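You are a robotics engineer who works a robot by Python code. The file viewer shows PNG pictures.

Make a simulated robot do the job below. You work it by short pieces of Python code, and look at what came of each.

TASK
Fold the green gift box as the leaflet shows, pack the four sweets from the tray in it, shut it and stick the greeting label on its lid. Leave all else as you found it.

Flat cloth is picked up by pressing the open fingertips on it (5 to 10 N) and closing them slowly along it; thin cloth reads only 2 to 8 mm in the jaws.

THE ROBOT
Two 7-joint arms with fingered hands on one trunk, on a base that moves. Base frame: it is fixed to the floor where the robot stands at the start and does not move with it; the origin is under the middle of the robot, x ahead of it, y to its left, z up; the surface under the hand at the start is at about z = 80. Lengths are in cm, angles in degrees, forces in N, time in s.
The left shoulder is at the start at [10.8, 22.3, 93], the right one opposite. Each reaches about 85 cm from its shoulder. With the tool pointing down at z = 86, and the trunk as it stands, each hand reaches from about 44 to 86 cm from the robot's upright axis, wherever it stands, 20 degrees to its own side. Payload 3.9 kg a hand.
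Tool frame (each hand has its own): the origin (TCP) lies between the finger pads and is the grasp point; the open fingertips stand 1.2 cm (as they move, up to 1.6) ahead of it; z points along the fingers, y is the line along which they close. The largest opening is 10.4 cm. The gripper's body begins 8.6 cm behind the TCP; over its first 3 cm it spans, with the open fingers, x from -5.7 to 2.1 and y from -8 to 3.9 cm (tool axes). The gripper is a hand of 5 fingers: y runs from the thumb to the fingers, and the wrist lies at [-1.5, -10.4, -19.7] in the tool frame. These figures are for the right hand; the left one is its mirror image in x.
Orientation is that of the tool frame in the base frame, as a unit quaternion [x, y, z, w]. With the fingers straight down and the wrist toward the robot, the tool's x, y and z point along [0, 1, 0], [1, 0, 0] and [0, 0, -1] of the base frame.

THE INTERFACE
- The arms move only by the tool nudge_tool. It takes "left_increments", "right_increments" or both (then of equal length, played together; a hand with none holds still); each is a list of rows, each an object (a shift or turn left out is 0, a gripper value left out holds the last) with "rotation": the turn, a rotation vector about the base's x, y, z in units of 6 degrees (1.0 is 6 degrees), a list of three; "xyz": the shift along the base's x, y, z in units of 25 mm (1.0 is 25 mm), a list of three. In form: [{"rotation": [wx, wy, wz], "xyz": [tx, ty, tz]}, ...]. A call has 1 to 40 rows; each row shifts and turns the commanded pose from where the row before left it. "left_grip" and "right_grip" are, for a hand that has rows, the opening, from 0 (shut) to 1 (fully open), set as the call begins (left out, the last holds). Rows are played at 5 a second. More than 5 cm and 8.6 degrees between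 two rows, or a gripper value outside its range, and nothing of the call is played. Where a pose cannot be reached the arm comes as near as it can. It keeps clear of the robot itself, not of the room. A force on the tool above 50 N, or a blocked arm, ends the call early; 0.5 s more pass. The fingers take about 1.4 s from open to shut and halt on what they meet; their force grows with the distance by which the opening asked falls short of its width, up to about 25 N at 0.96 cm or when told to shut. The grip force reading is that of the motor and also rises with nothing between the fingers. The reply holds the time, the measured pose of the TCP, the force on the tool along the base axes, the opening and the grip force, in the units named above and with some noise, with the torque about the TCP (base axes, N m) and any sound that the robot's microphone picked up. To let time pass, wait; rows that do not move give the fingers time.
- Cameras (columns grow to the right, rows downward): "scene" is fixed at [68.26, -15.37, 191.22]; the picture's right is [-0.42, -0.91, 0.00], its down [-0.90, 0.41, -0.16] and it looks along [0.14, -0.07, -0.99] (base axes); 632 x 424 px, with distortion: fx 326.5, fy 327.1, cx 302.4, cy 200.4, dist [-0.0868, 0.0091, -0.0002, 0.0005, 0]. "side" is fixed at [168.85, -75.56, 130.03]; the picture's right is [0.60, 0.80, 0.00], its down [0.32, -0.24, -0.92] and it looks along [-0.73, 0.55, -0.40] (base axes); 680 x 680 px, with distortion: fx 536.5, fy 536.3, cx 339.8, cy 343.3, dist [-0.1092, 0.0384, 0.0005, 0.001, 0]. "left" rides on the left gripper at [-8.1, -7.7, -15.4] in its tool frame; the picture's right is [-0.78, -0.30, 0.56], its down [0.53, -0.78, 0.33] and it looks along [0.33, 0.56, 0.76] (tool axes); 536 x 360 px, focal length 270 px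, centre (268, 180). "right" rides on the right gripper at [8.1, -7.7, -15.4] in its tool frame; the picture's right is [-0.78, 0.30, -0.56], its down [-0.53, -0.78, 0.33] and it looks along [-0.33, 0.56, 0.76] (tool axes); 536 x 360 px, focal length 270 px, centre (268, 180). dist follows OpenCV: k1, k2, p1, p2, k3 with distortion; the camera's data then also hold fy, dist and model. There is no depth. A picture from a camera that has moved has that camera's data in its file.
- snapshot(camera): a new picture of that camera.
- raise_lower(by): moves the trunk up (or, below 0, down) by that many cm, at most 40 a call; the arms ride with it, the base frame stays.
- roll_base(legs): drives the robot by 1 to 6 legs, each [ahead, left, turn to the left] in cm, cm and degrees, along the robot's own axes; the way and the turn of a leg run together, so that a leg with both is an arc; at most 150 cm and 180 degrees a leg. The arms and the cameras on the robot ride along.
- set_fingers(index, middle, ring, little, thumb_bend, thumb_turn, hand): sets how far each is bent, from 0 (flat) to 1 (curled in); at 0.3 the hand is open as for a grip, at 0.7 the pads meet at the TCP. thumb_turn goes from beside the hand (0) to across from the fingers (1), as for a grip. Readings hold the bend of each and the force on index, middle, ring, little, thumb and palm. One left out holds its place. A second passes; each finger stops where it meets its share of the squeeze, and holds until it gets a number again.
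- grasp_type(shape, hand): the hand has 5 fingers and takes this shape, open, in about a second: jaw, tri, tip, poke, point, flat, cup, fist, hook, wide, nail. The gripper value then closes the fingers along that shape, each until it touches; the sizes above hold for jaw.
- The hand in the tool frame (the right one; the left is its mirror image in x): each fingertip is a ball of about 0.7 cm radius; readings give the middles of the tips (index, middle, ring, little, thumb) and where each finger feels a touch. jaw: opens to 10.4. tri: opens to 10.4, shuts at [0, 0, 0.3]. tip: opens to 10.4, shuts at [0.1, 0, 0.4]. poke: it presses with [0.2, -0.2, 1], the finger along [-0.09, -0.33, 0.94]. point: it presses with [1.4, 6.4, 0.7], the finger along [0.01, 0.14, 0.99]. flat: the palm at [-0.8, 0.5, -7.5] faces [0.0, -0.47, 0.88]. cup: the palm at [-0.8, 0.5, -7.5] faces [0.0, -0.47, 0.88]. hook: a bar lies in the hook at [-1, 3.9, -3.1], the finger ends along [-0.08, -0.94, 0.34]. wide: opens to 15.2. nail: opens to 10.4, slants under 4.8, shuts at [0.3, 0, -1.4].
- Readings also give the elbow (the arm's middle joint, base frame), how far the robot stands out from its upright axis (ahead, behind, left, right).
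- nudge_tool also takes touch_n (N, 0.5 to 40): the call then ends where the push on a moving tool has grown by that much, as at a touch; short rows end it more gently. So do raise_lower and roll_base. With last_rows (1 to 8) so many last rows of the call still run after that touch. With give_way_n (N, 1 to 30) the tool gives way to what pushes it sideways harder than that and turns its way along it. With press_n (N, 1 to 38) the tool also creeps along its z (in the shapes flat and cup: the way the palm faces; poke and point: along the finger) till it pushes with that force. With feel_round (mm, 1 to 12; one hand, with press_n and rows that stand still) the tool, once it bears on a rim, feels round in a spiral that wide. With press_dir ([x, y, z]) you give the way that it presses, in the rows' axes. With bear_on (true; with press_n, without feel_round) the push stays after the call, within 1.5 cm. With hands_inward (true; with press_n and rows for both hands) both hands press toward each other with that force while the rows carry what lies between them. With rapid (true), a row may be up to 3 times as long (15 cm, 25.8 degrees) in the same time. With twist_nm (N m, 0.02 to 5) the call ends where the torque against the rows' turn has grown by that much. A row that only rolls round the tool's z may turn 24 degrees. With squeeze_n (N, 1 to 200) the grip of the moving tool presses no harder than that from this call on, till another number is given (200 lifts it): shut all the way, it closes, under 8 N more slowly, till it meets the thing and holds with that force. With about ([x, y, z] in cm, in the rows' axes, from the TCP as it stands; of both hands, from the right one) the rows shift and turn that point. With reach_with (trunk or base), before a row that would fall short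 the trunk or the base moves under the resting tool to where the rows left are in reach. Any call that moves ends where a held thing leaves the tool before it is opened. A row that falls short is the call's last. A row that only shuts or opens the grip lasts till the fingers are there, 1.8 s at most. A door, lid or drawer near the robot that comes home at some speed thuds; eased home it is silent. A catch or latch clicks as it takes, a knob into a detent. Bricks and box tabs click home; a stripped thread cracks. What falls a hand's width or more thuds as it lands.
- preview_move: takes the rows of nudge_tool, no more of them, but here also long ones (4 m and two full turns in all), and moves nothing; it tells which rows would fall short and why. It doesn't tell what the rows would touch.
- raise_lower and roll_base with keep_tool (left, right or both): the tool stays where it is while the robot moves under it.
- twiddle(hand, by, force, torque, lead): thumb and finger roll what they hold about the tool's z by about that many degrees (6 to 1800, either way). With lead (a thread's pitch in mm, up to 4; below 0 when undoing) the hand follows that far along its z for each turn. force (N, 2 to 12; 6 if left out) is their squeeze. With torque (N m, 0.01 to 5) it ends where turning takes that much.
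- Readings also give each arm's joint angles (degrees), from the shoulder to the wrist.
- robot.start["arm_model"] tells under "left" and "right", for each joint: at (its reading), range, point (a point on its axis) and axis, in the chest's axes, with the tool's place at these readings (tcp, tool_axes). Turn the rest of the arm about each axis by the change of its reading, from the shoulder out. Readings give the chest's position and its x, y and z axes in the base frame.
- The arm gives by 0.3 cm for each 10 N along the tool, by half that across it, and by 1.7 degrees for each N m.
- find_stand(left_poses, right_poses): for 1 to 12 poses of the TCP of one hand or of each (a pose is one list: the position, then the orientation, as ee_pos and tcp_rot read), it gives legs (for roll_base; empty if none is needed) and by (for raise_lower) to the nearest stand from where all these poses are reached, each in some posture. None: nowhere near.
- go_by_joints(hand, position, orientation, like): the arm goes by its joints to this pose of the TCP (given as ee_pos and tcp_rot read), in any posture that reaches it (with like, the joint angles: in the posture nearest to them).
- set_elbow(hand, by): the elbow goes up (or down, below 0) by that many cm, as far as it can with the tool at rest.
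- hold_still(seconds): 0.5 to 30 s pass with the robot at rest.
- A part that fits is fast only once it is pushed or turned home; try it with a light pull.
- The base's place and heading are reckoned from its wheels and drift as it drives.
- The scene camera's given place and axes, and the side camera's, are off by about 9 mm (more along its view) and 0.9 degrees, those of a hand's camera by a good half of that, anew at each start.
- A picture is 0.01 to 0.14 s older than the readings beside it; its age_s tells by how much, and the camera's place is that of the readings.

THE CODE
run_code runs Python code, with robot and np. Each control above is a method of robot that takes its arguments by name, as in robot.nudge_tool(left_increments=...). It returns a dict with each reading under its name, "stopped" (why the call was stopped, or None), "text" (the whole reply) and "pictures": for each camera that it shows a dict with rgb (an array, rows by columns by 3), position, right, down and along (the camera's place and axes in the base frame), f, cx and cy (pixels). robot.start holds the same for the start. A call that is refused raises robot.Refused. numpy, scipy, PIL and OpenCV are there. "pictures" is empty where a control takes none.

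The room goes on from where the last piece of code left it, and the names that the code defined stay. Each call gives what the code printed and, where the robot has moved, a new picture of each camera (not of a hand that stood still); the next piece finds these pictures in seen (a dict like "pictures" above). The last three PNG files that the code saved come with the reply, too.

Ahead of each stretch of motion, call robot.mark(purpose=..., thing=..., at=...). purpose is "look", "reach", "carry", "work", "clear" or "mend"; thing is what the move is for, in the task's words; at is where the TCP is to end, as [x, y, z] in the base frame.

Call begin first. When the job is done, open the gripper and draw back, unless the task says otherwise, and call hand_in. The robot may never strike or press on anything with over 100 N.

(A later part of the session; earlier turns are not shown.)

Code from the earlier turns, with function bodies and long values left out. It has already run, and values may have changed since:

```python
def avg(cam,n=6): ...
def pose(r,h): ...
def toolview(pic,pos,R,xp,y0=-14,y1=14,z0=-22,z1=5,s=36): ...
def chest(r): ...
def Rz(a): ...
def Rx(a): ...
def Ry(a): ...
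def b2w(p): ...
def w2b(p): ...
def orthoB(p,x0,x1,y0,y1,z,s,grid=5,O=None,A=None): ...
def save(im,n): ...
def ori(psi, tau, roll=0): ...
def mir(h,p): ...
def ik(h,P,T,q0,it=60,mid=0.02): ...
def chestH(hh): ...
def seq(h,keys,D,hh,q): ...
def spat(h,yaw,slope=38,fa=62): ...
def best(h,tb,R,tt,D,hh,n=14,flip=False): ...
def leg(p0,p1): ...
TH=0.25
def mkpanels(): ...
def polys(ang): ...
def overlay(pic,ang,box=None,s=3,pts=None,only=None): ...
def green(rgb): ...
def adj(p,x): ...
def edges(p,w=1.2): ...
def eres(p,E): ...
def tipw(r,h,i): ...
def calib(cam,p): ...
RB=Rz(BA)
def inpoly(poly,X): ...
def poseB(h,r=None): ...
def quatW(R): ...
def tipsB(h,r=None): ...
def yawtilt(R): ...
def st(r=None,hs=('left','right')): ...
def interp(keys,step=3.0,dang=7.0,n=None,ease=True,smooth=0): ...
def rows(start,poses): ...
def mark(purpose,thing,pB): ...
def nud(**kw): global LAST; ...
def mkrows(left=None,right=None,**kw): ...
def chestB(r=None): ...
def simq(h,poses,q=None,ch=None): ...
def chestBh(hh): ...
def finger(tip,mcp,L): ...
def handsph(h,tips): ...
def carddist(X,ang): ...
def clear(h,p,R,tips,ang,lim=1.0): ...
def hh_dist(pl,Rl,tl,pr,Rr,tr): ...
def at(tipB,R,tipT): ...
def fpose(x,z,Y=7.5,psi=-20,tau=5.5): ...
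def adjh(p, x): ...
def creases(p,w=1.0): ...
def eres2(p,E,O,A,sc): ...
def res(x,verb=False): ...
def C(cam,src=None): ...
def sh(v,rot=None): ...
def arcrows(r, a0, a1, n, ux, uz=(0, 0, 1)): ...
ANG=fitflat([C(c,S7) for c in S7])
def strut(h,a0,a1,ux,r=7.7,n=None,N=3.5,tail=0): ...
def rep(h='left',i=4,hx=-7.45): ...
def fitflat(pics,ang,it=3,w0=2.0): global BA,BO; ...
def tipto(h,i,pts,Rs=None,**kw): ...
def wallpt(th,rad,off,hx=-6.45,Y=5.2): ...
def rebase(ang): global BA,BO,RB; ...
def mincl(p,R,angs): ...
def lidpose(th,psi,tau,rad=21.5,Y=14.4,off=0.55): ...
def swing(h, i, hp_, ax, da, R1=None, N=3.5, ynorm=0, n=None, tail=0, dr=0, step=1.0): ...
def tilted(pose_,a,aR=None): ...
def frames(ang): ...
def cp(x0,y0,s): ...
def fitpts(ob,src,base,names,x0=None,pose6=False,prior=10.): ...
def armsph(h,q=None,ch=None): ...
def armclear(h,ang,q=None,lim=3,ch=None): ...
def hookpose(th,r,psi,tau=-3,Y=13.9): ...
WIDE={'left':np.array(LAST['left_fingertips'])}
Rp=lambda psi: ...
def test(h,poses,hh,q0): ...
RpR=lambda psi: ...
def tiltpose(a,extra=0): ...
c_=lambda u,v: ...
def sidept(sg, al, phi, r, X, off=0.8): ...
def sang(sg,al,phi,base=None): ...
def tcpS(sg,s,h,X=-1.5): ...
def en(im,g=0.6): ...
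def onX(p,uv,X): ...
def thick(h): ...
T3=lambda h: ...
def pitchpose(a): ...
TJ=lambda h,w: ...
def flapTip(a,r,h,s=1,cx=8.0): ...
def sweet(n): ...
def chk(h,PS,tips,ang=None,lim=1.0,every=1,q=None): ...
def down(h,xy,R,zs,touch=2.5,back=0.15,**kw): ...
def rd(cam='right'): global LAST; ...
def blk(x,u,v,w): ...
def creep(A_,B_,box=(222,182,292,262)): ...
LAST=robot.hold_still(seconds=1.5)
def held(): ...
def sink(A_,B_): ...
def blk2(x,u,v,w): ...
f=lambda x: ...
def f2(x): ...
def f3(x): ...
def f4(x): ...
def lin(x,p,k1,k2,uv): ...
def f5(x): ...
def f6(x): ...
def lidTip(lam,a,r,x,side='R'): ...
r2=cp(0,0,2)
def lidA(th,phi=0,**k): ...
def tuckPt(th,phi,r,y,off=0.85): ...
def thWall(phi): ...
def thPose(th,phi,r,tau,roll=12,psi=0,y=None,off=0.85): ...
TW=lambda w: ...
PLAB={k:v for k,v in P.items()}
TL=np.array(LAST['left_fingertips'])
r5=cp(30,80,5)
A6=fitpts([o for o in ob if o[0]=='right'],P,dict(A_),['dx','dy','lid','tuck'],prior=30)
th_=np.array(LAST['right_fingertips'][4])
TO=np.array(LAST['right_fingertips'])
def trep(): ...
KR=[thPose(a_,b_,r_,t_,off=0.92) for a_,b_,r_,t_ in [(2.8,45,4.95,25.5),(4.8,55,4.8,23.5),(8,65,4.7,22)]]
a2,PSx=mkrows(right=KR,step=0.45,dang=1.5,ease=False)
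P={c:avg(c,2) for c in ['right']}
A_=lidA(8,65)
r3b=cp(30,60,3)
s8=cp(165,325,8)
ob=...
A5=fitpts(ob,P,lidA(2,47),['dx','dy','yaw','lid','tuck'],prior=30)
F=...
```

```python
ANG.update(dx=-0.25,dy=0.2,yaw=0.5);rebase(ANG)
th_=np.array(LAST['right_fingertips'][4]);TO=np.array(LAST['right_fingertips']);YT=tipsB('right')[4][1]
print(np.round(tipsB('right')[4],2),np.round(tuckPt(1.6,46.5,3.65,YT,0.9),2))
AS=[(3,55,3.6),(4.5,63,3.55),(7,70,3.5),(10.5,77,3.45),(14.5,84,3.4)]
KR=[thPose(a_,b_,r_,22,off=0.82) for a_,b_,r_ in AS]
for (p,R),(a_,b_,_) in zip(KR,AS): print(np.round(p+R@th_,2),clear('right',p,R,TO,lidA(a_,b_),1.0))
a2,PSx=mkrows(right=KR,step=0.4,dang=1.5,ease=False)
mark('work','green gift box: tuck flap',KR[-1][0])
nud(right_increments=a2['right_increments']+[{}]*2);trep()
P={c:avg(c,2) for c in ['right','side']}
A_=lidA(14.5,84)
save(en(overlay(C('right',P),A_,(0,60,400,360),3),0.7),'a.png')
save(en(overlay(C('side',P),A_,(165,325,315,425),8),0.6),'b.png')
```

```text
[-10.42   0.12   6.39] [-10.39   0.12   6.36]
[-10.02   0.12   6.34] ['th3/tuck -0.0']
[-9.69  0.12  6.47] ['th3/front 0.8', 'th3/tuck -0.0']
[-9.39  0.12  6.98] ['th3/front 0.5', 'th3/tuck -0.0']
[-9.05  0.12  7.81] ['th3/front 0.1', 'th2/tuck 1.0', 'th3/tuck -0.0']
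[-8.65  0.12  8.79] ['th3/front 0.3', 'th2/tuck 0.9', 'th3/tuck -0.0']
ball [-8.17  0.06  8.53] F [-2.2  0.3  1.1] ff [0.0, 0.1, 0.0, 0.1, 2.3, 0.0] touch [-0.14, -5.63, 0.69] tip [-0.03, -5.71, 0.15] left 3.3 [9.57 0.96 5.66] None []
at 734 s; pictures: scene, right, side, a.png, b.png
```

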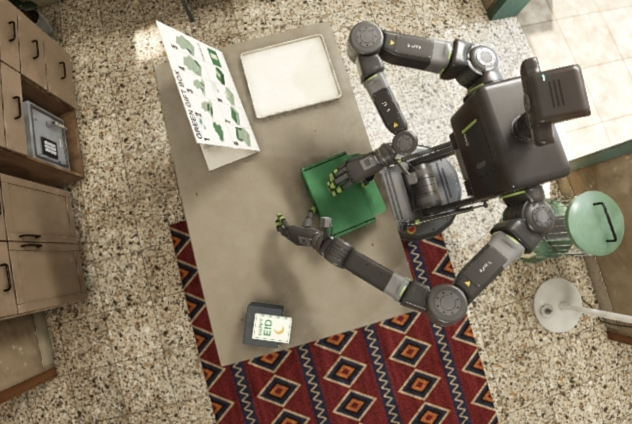

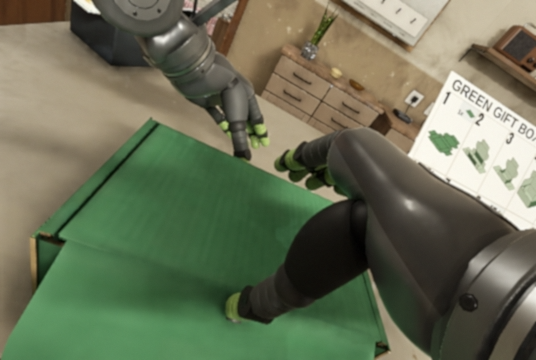

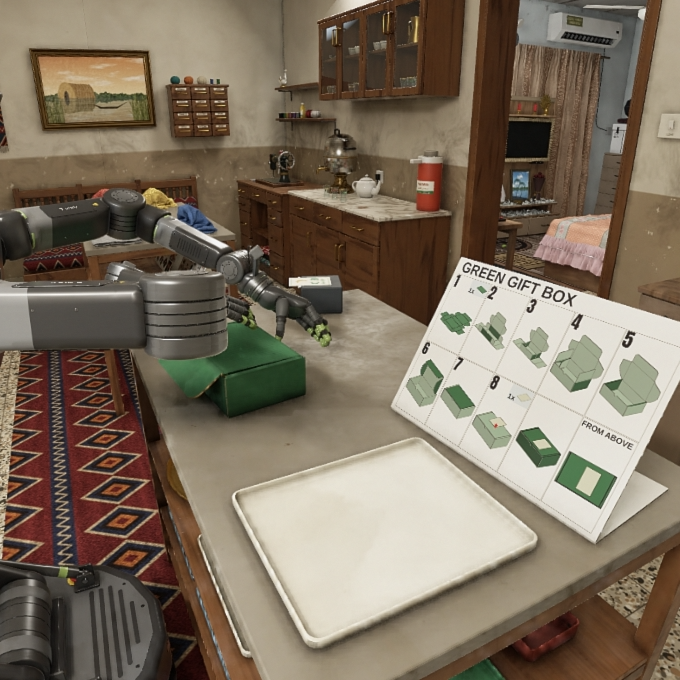

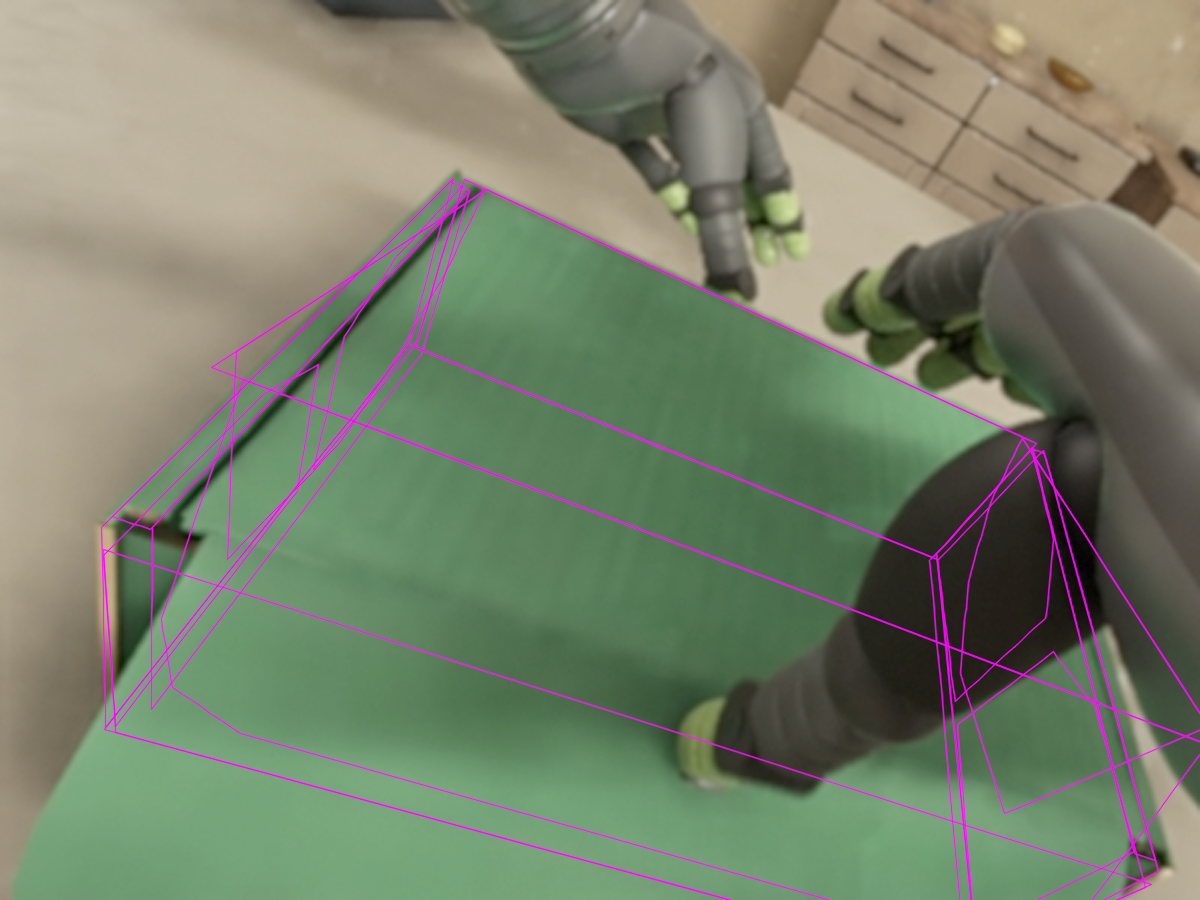

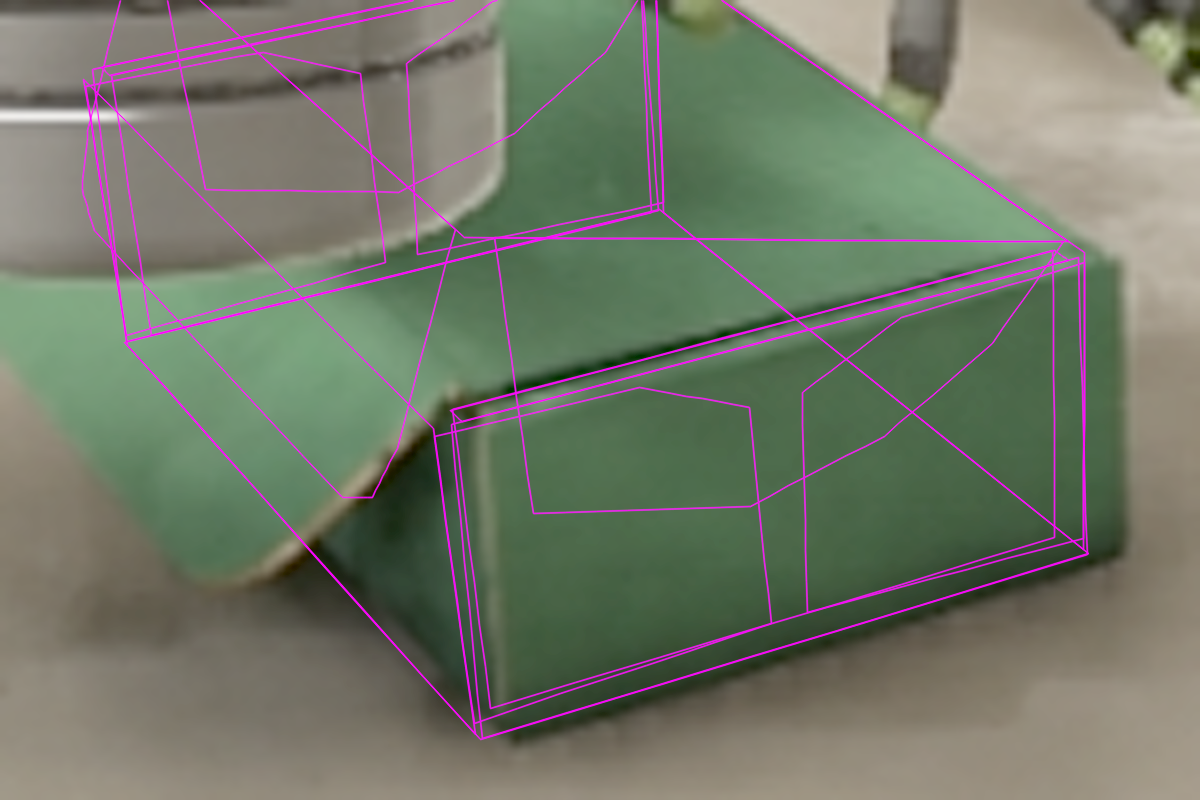

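```python
th_=np.array(LAST['right_fingertips'][4]);TO=np.array(LAST['right_fingertips'])
K=[at((x,0.4,z),ori(0,t_,ro),th_) for x,z,t_,ro in [(-8.6,11,22,10),(-9.2,14,23,8),(-10.2,16.8,24,6),(-11.2,18.2,25,5)]]
a2,PSx=mkrows(right=K,step=1.4,dang=4,smooth=1)
print(simq('right',PSx['right'])[-1])
TWD=WIDE['right']
nxt=[at((x,0.4,z),ori(0,t_,5),TWD[4]) for x,z,t_ in [(-14.3,18.5,25),(-15,16,26),(-14.8,14,27),(-13.5,13.5,27),(-12.5,10,30),(-9,9,35)]]
print(simq('right',nxt,simq('right',PSx['right'])[-1][0]))
mark('mend','green gift box: tuck flap',K[-1][0])
nud(**a2);trep();st()
P={c:avg(c,2) for c in ['right','side']}
A_=lidA(29,23)
save(en(overlay(C('right',P),A_,None,2),0.7),'a.png')
save(en(overlay(C('side',P),A_,(145,285,315,425),7),0.6),'b.png')
```

```text
([112, 24, -91, 135, 43, -95, 105], 0.0, 0)
[([113, 24, -92, 135, 43, -95, 106], 0.0, 0), ([112, 23, -96, 138, 38, -96, 110], 0.0, 0), ([109, 22, -99, 138, 33, -97, 112], 0.0, 0), ([108, 23, -99, 136, 31, -95, 110], 0.0, 0), ([102, 22, -104, 135, 20, -96, 111], 0.0, 0), ([98, 23, -104, 130, 11, -94, 109], 0.0, 0)]
ball [-11.44   0.48  18.19] F [ 1.  -0.3  0.5] ff [0.0, 0.1, 0.0, 0.1, 0.0, 0.2] touch 0 tip [0.05, -5.96, 0.17] left 0.1 [9.13 0.76 5.77] None []
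t 737.4 stopped: None
  left tcp [15.15 -0.06  5.38] ori [-5.1, -8.7, -45.1] F [ 0.1  0.1 -0.7] w 10.09 ff [0.1, 0.0, 0.0, 0.0, 0.1, 0.0] idx [20.72 -1.57  5.06] th [9.13 0.76 5.77] q [103, 31, -116, 80, 101, -16, 60]
  right tcp [-6.13  0.2  20.89] ori [0.1, 25.5, 5.0] F [ 1.  -0.3  0.5] w 10.26 ff [0.0, 0.1, 0.0, 0.1, 0.0, 0.2] idx [-0.85  0.65 23.18] th [-11.44   0.48  18.19] q [114, 23, -90, 135, 43, -96, 106]
  * ["right joints allow a turn about the tool's z of: [70.0, -260.0]"]
at 737 s; pictures: scene, right, side, a.png, b.png
```

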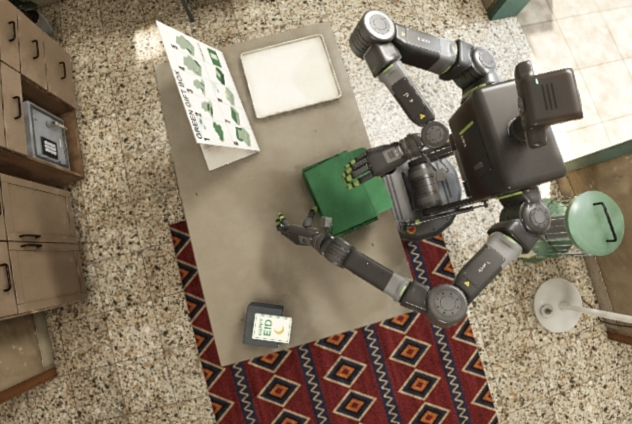

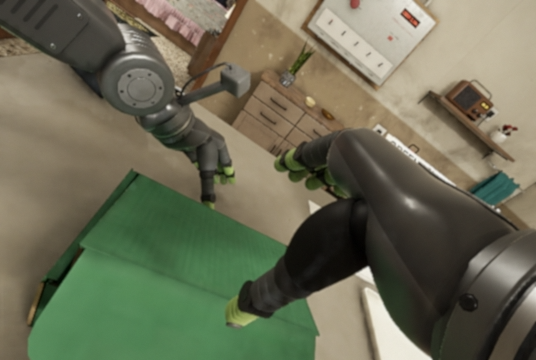

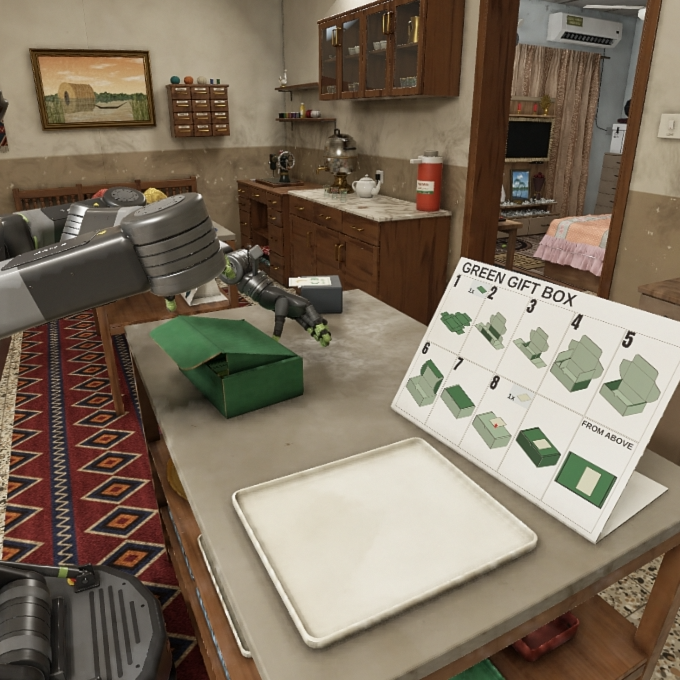

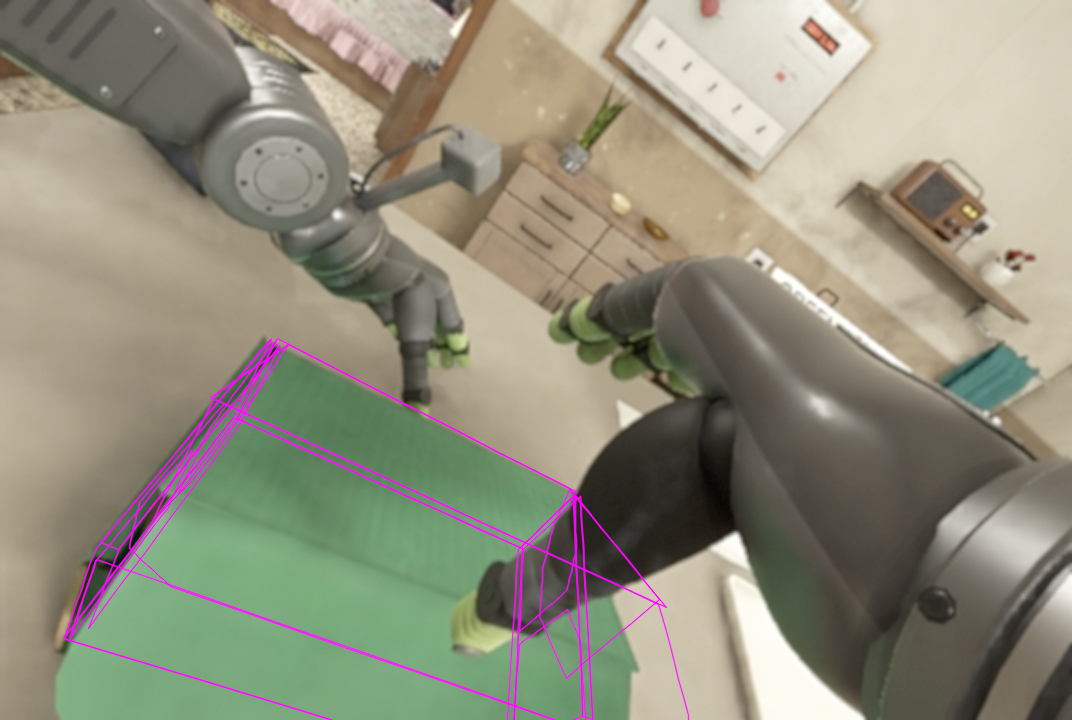

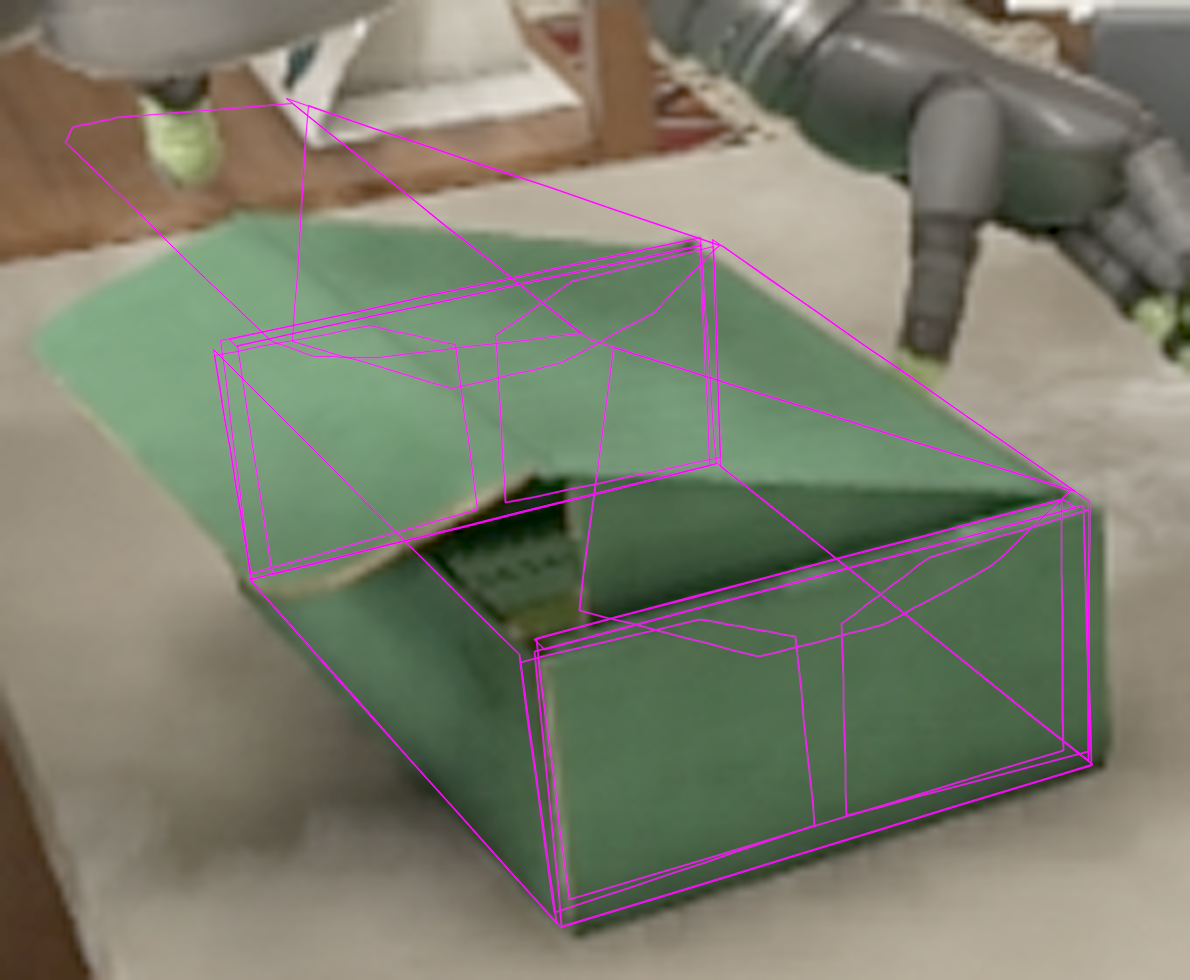

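```python
s7=cp(145,285,7)
ob=[('right','lid',(30.8,11.05),r2(160,488)),('right','lid',(30.8,-11.05),r2(638,668)),('right','lid',(15.55,11.05),r2(283,345)),('right','sideL',(-7.75,19.85),r2(84,565)),('right','sideL',(7.75,19.85),r2(266,341)),('right','tuck',(35.9,10.55),r2(64,660)),
('side','tuck',(35.9,-10.55),s7(352,578)),('side','tuck',(37.9,-8.6),s7(255,582)),('side','tuck',(37.9,8.6),s7(36,352)),('side','lid',(30.8,-11.05),s7(540,476)),('side','lid',(30.8,11.05),s7(236,216)),('side','sideR',(-7.75,-12.05),s7(572,928)),('side','sideR',(-7.75,-19.85),s7(548,664))]
A5=fitpts(ob,P,lidA(15,33),['dx','dy','yaw','lid','tuck'],prior=30)
print(92-A5['lid'],np.round(polys(A5)['tuck'],2))
pos,Rw=pose(LAST,'right')
v1=toolview(C('right',P),pos,Rw,0.0,-10,4,-9,3,60)
save(v1 if isinstance(v1,np.ndarray) else np.array(v1),'a.png')
save(np.hstack([en(overlay(C('right',P),None,(210,230,330,345),6),0.7),en(overlay(C('right',PLAB),None,(210,230,330,345),6),0.7)]),'b.png')
print(LAST['right_bend'],LAST['left_bend'])
```

```text
rms 1.82 {'dx': np.float64(-0.4), 'dy': np.float64(0.0), 'yaw': np.float64(1.2), 'lid': np.float64(76.1), 'tuck': np.float64(32.6)} []
15.935769391783168 [[ -6.81 -10.66  12.06]
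 [-11.7  -10.77  10.59]
 [-13.05 -10.25  10.19]
 [-13.65  -8.86  10.02]
 [-14.02   8.34  10.02]
 [-13.48   9.75  10.19]
 [-12.15  10.33  10.59]
 [ -7.27  10.43  12.06]]
[0.3, 0.3, 0.3, 0.3, 0.3, 0.97] [0.31, 0.3, 0.3, 0.31, 0.21, 0.97]
at 737 s; pictures: a.png, b.png
```

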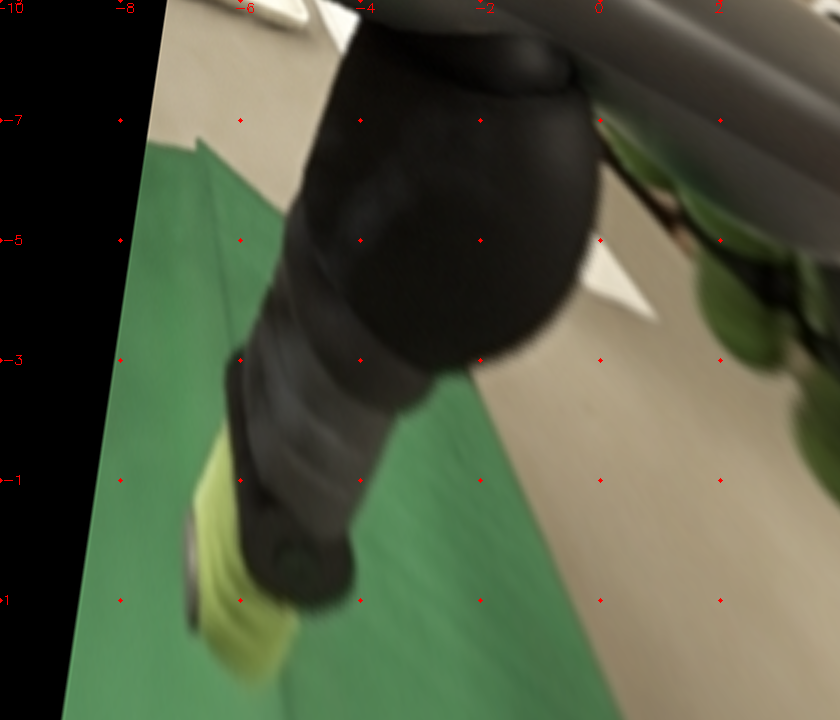

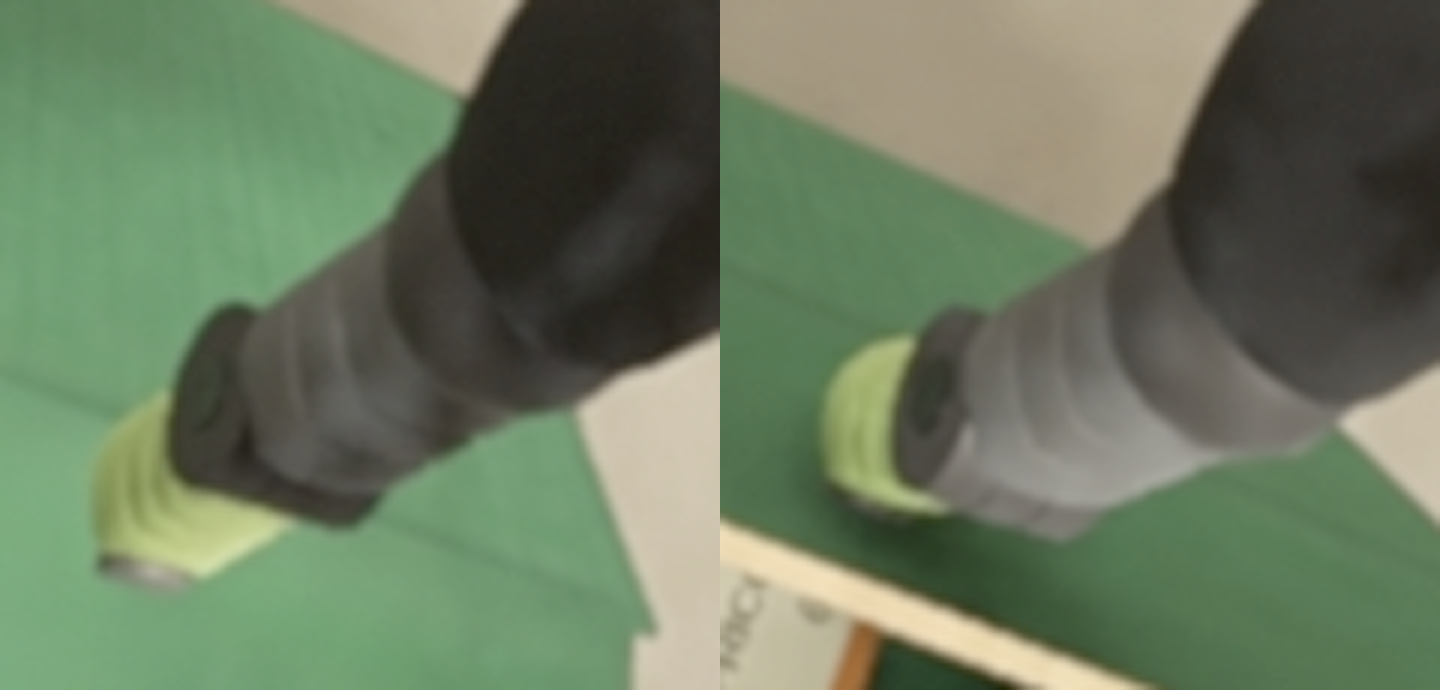

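```python
ANG.update(dx=-0.35,dy=0.0,yaw=1.0);rebase(ANG)
th_=np.array(LAST['right_fingertips'][4]);TO=np.array(LAST['right_fingertips']);print(np.round(tipsB('left')[4],2),np.round(tipsB('right')[4],2))
def edgeAng(X,h):
    H=frames(ANG)['lid'];H=H[0]@[15.55,0,TH/2]+H[1];v=np.array([H[0]-X,h-H[2]]);L=np.linalg.norm(v)
    th=np.degrees(np.arctan2(v[1],v[0])+np.arccos((15.25**2+L*L-7.1**2)/(2*15.25*L)));phi=180-np.degrees(np.arccos((15.25**2+7.1**2-L*L)/(2*15.25*7.1)));return th,phi
print(np.round(tuckPt(15.9,32.6,7.1,1,0),2))
YT=1.3
def bp(x,z,t_,ro=2): return at((x,YT,z),ori(0,t_,ro),th_)
K1=[bp(-13.6,15.5,22),bp(-15.0,12,20),bp(-15.0,9.3,20)]
K2=[bp(x,9.3,t_) for x,t_ in [(-14.2,21),(-13.3,24),(-11.8,27),(-10,28),(-8.8,28),(-7.95,28)]]
for (p,R),qq in zip(K1+K2,simq('right',K1+K2)):
    b=p+R@th_;a_,b_=edgeAng(max(b[0]+0.8,-13.45),10.0)
    print(np.round(b,1),round(a_,1),round(b_,1),qq,clear('right',p,R,TO,lidA(a_,b_),1.2),hh_dist(*poseB('left'),TL,p,R,TO)[0])
a2,PSx=mkrows(right=K1,step=1.5,dang=4,smooth=1)
print(robot.preview_move(right_increments=a2['right_increments']+rows(K1[-1],K2))['text'])
```

```text
[9.49 0.6  5.77] [-11.08   0.68  18.19]
[-13.4    1.    10.01]
[-13.6   1.3  15.5] 19.3 43.5 ([115, 20, -93, 137, 47, -98, 109], 0.0, 0) [] 10.8
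[-15.    1.3  12. ] 15.5 31.5 ([113, 18, -98, 139, 44, -98, 114], 0.0, 0) [] 13.2
[-15.    1.3   9.3] 15.5 31.5 ([110, 17, -103, 139, 39, -98, 116], 0.0, 0) ['idx3/lid 1.1', 'mid3/lid 1.0', 'th3/tuck 0.8'] 14.0
[-14.2   1.3   9.3] 15.9 32.5 ([110, 17, -103, 138, 37, -97, 115], 0.0, 0) ['th2/tuck 0.8', 'th3/tuck 0.1'] 13.5
[-13.3   1.3   9.3] 20.7 48.1 ([110, 17, -104, 138, 33, -98, 116], 0.0, 0) ['idx3/lid 1.1', 'mid3/lid 1.0', 'th2/tuck 0.9', 'th3/tuck 0.1'] 12.9
[-11.8   1.3   9.3] 26.3 66.8 ([109, 17, -105, 137, 29, -99, 115], 0.0, 0) ['idx3/lid 1.0', 'mid3/lid 0.9', 'th2/tuck 1.0', 'th3/tuck 0.1'] 11.7
[-10.    1.3   9.3] 31.0 84.7 ([108, 18, -105, 134, 27, -97, 112], 0.0, 0) ['idx3/lid 1.1', 'mid3/lid 1.0', 'th2/tuck 1.0', 'th3/tuck 0.2'] 10.2
[-8.8  1.3  9.3] 33.4 95.3 ([106, 19, -104, 132, 26, -95, 110], 0.0, 0) ['th3/front 0.8', 'th2/tuck 0.9', 'th3/tuck 0.2'] 9.3
[-8.   1.3  9.3] 34.8 102.5 ([105, 19, -102, 131, 25, -94, 108], 0.0, 0) ['th3/front 0.6', 'th2/tuck 0.8', 'th3/tuck 0.2'] 8.7
every row is in reach
right fingertips at the last pose, as now bent (base frame): [[78.7, -32.4, 94.7], [80.4, -32.4, 94.6], [82.1, -32.6, 94.9], [83.6, -33.8, 96.4], [78.6, -42.9, 89.3]]
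at 737 s; pictures: scene, side
```

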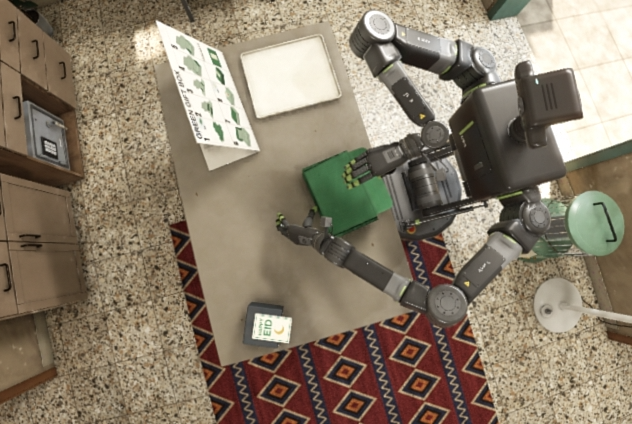

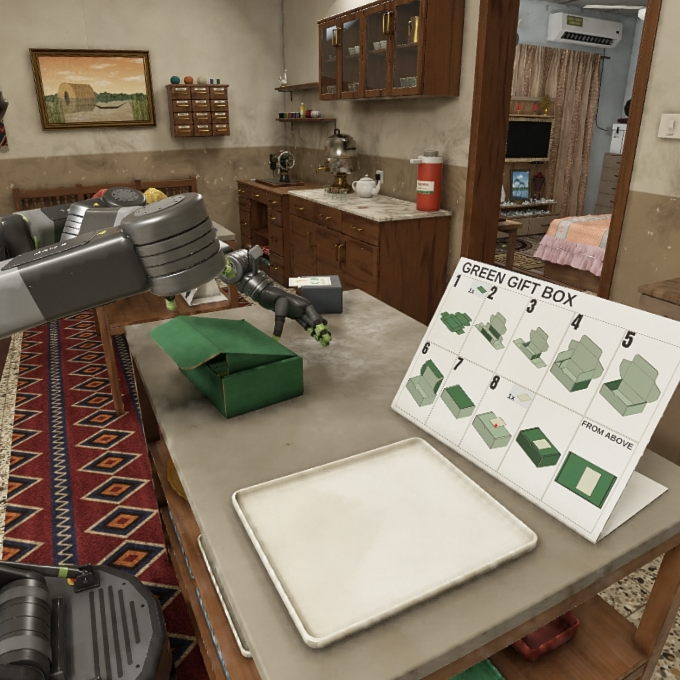

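```python
mark('reach','green gift box: tuck flap',K1[-1][0])
nud(**a2);trep()
assert max(LAST['right_finger forces'])<1.0 and 'out of reach' not in LAST['text']
a2,PSx=mkrows(right=K2[:3],step=0.5,dang=1.5,ease=False)
mark('work','green gift box: tuck flap',K2[2][0])
nud(right_increments=a2['right_increments']+[{}]*2,squeeze_n=18);trep()
P={c:avg(c,2) for c in ['right','side']}
A_=lidA(*edgeAng(tipsB('right')[4][0]+0.8,10))
save(en(overlay(C('right',P),A_,(0,60,400,360),3),0.7),'a.png')
save(en(overlay(C('side',P),A_,(145,285,315,425),7),0.6),'b.png')
```

```text
ball [-14.85   1.28   9.46] F [-0.   0.1  0.5] ff [0.0, 0.0, 0.1, 0.1, 0.1, 0.0] touch 0 tip [0.05, -5.96, 0.17] left 0.1 [9.74 0.77 5.64] None []
ball [-12.09   1.18   9.16] F [-4.5  0.   0.7] ff [0.0, 0.0, 0.1, 0.0, 4.7, 0.0] touch [0.16, -5.05, -1.03] tip [0.02, -6.05, 0.08] left 3.5 [10.08  0.82  5.53] None []
at 742 s; pictures: scene, right, left, side, a.png, b.png
```

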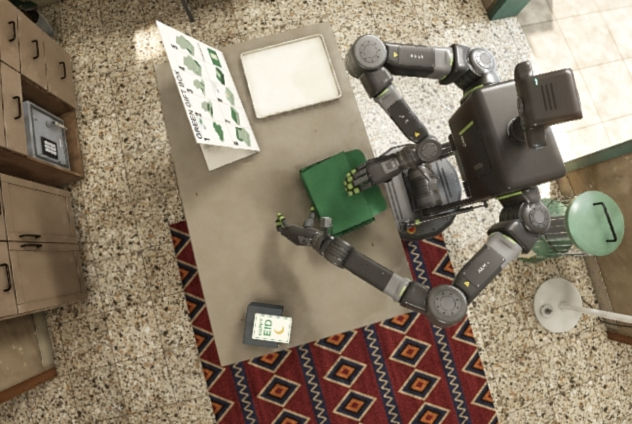

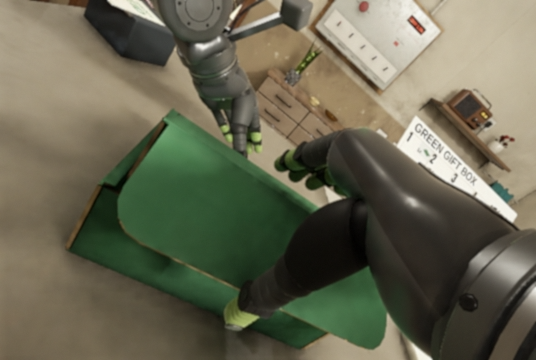

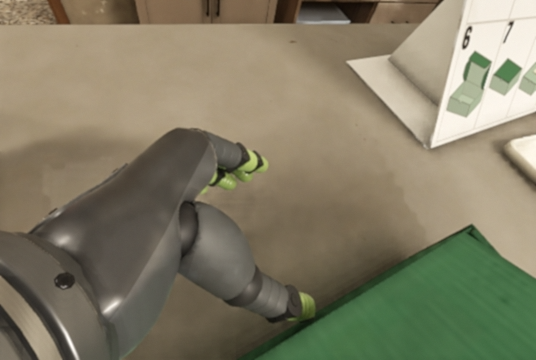

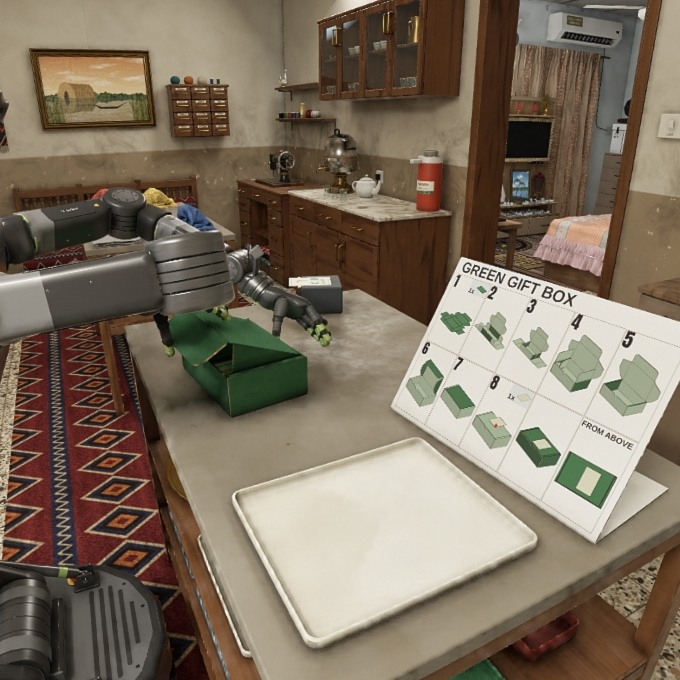

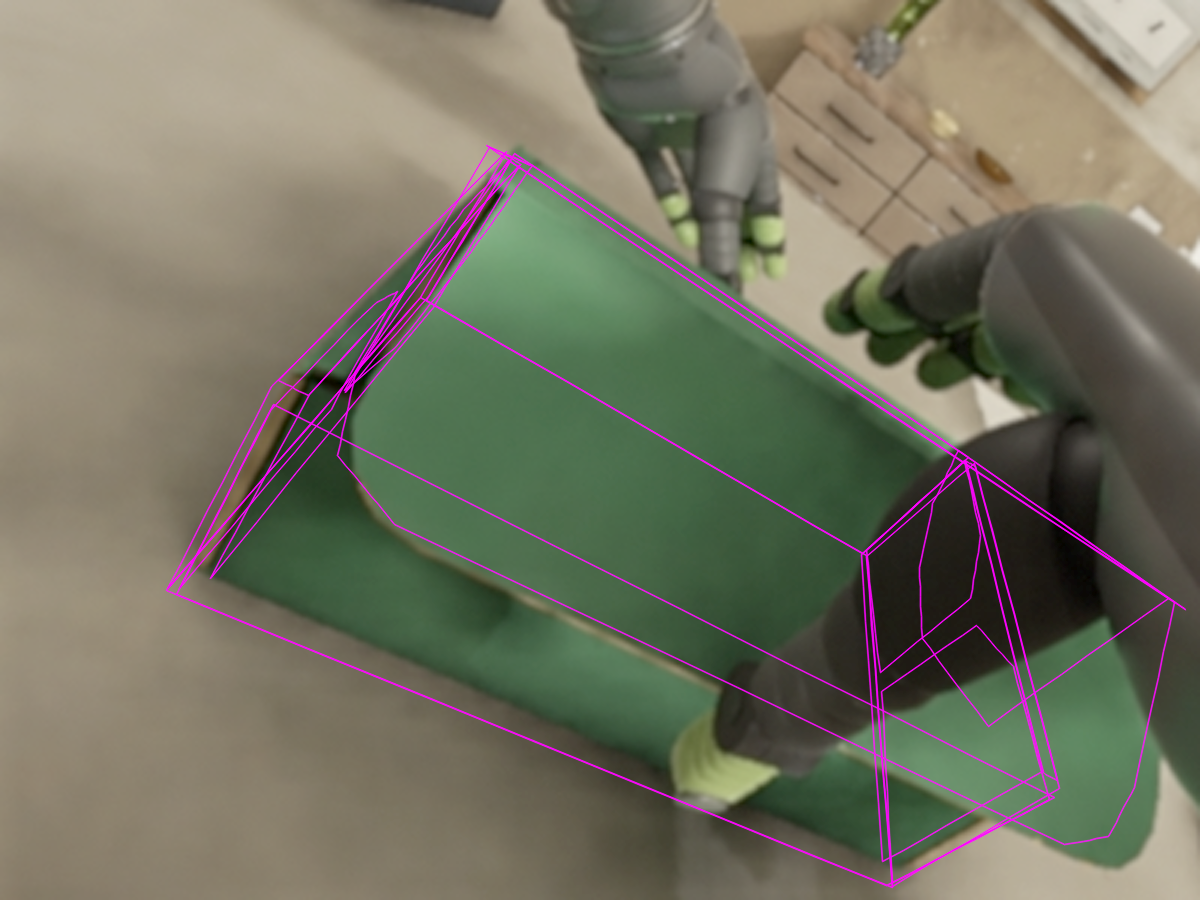

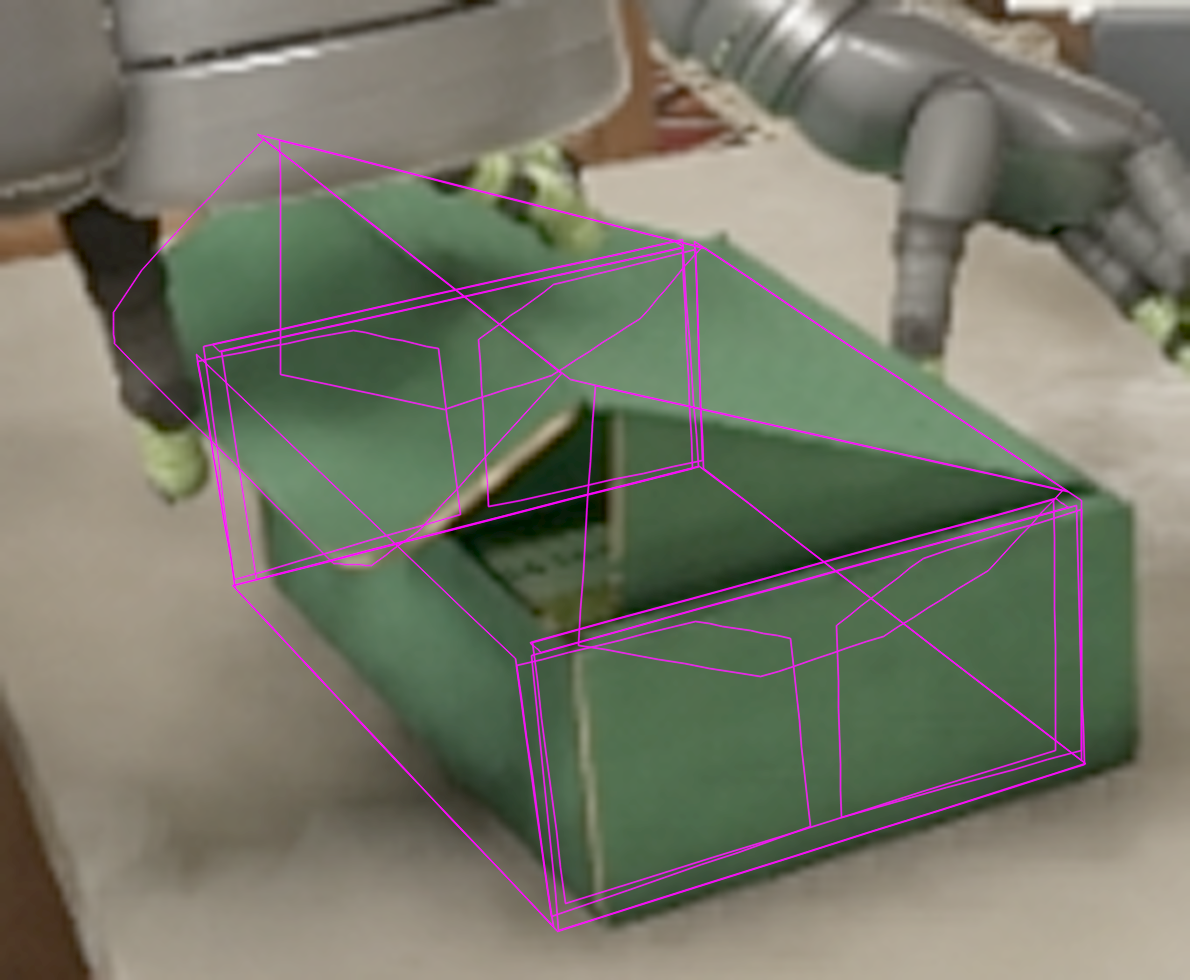

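```python
r3c=cp(0,60,3)
ob=[('right','lid',(30.8,11.05),r3c(508,168)),('right','sideL',(-7.75,19.85),r3c(296,380)),('right','sideL',(-7.75,12.05),r3c(200,565)),('right','tuck',(35.9,10.55),r3c(368,372)),('right','tuck',(37.9,8.6),r3c(420,552)),('right','tuck',(37.9,-8.6),r3c(1092,862)),('right','front',(-7.8,-11.8),r3c(895,868)),
('side','tuck',(35.9,-10.55),s7(418,535)),('side','tuck',(37.9,-8.6),s7(330,560)),('side','lid',(30.8,-11.05),s7(590,403)),('side','sideR',(-7.75,-12.05),s7(602,918)),('side','sideR',(-7.75,-19.85),s7(576,655)),('side','sideL',(-7.75,12.05),s7(272,580))]
A5=fitpts(ob,P,lidA(23,55),['dx','dy','yaw','lid','tuck'],prior=30)
A6=fitpts([o for o in ob if o[0]=='right'],P,lidA(23,55),['dx','dy','yaw','lid','tuck'],prior=30)
for A7 in (A5,A6):
    F=frames(A7)['tuck'];print(92-A7['lid'],'edge',np.round(F[0]@[37.9,1.2,0]+F[1],2),'wall',np.round(polys(A7)['front'][1:3],2))
pr,Rr=poseB('right');print('touch',np.round(pr+Rr@np.array(LAST['right_touch'][4]),2))
save(en(overlay(C('right',P),A5,(0,60,400,360),3),0.7),'a.png')
save(en(overlay(C('side',P),A5,(145,285,315,425),7),0.6),'b.png')
```

```text
rms 2.04 {'dx': np.float64(0.7), 'dy': np.float64(-0.4), 'yaw': np.float64(-0.1), 'lid': np.float64(69.1), 'tuck': np.float64(51.1)} []
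rms 2.45 {'dx': np.float64(0.5), 'dy': np.float64(-0.4), 'yaw': np.float64(-0.5), 'lid': np.float64(68.8), 'tuck': np.float64(51.8)} []
22.87800235955659 edge [-11.63   0.83  10.55] wall [[ -7.43 -12.18   7.82]
 [ -7.39  11.42   7.82]]
23.170613511853006 edge [-11.69   0.87  10.58] wall [[ -7.62 -12.16   7.82]
 [ -7.43  11.44   7.82]]
touch [-11.71   1.28  10.61]
at 742 s; pictures: a.png, b.png
```

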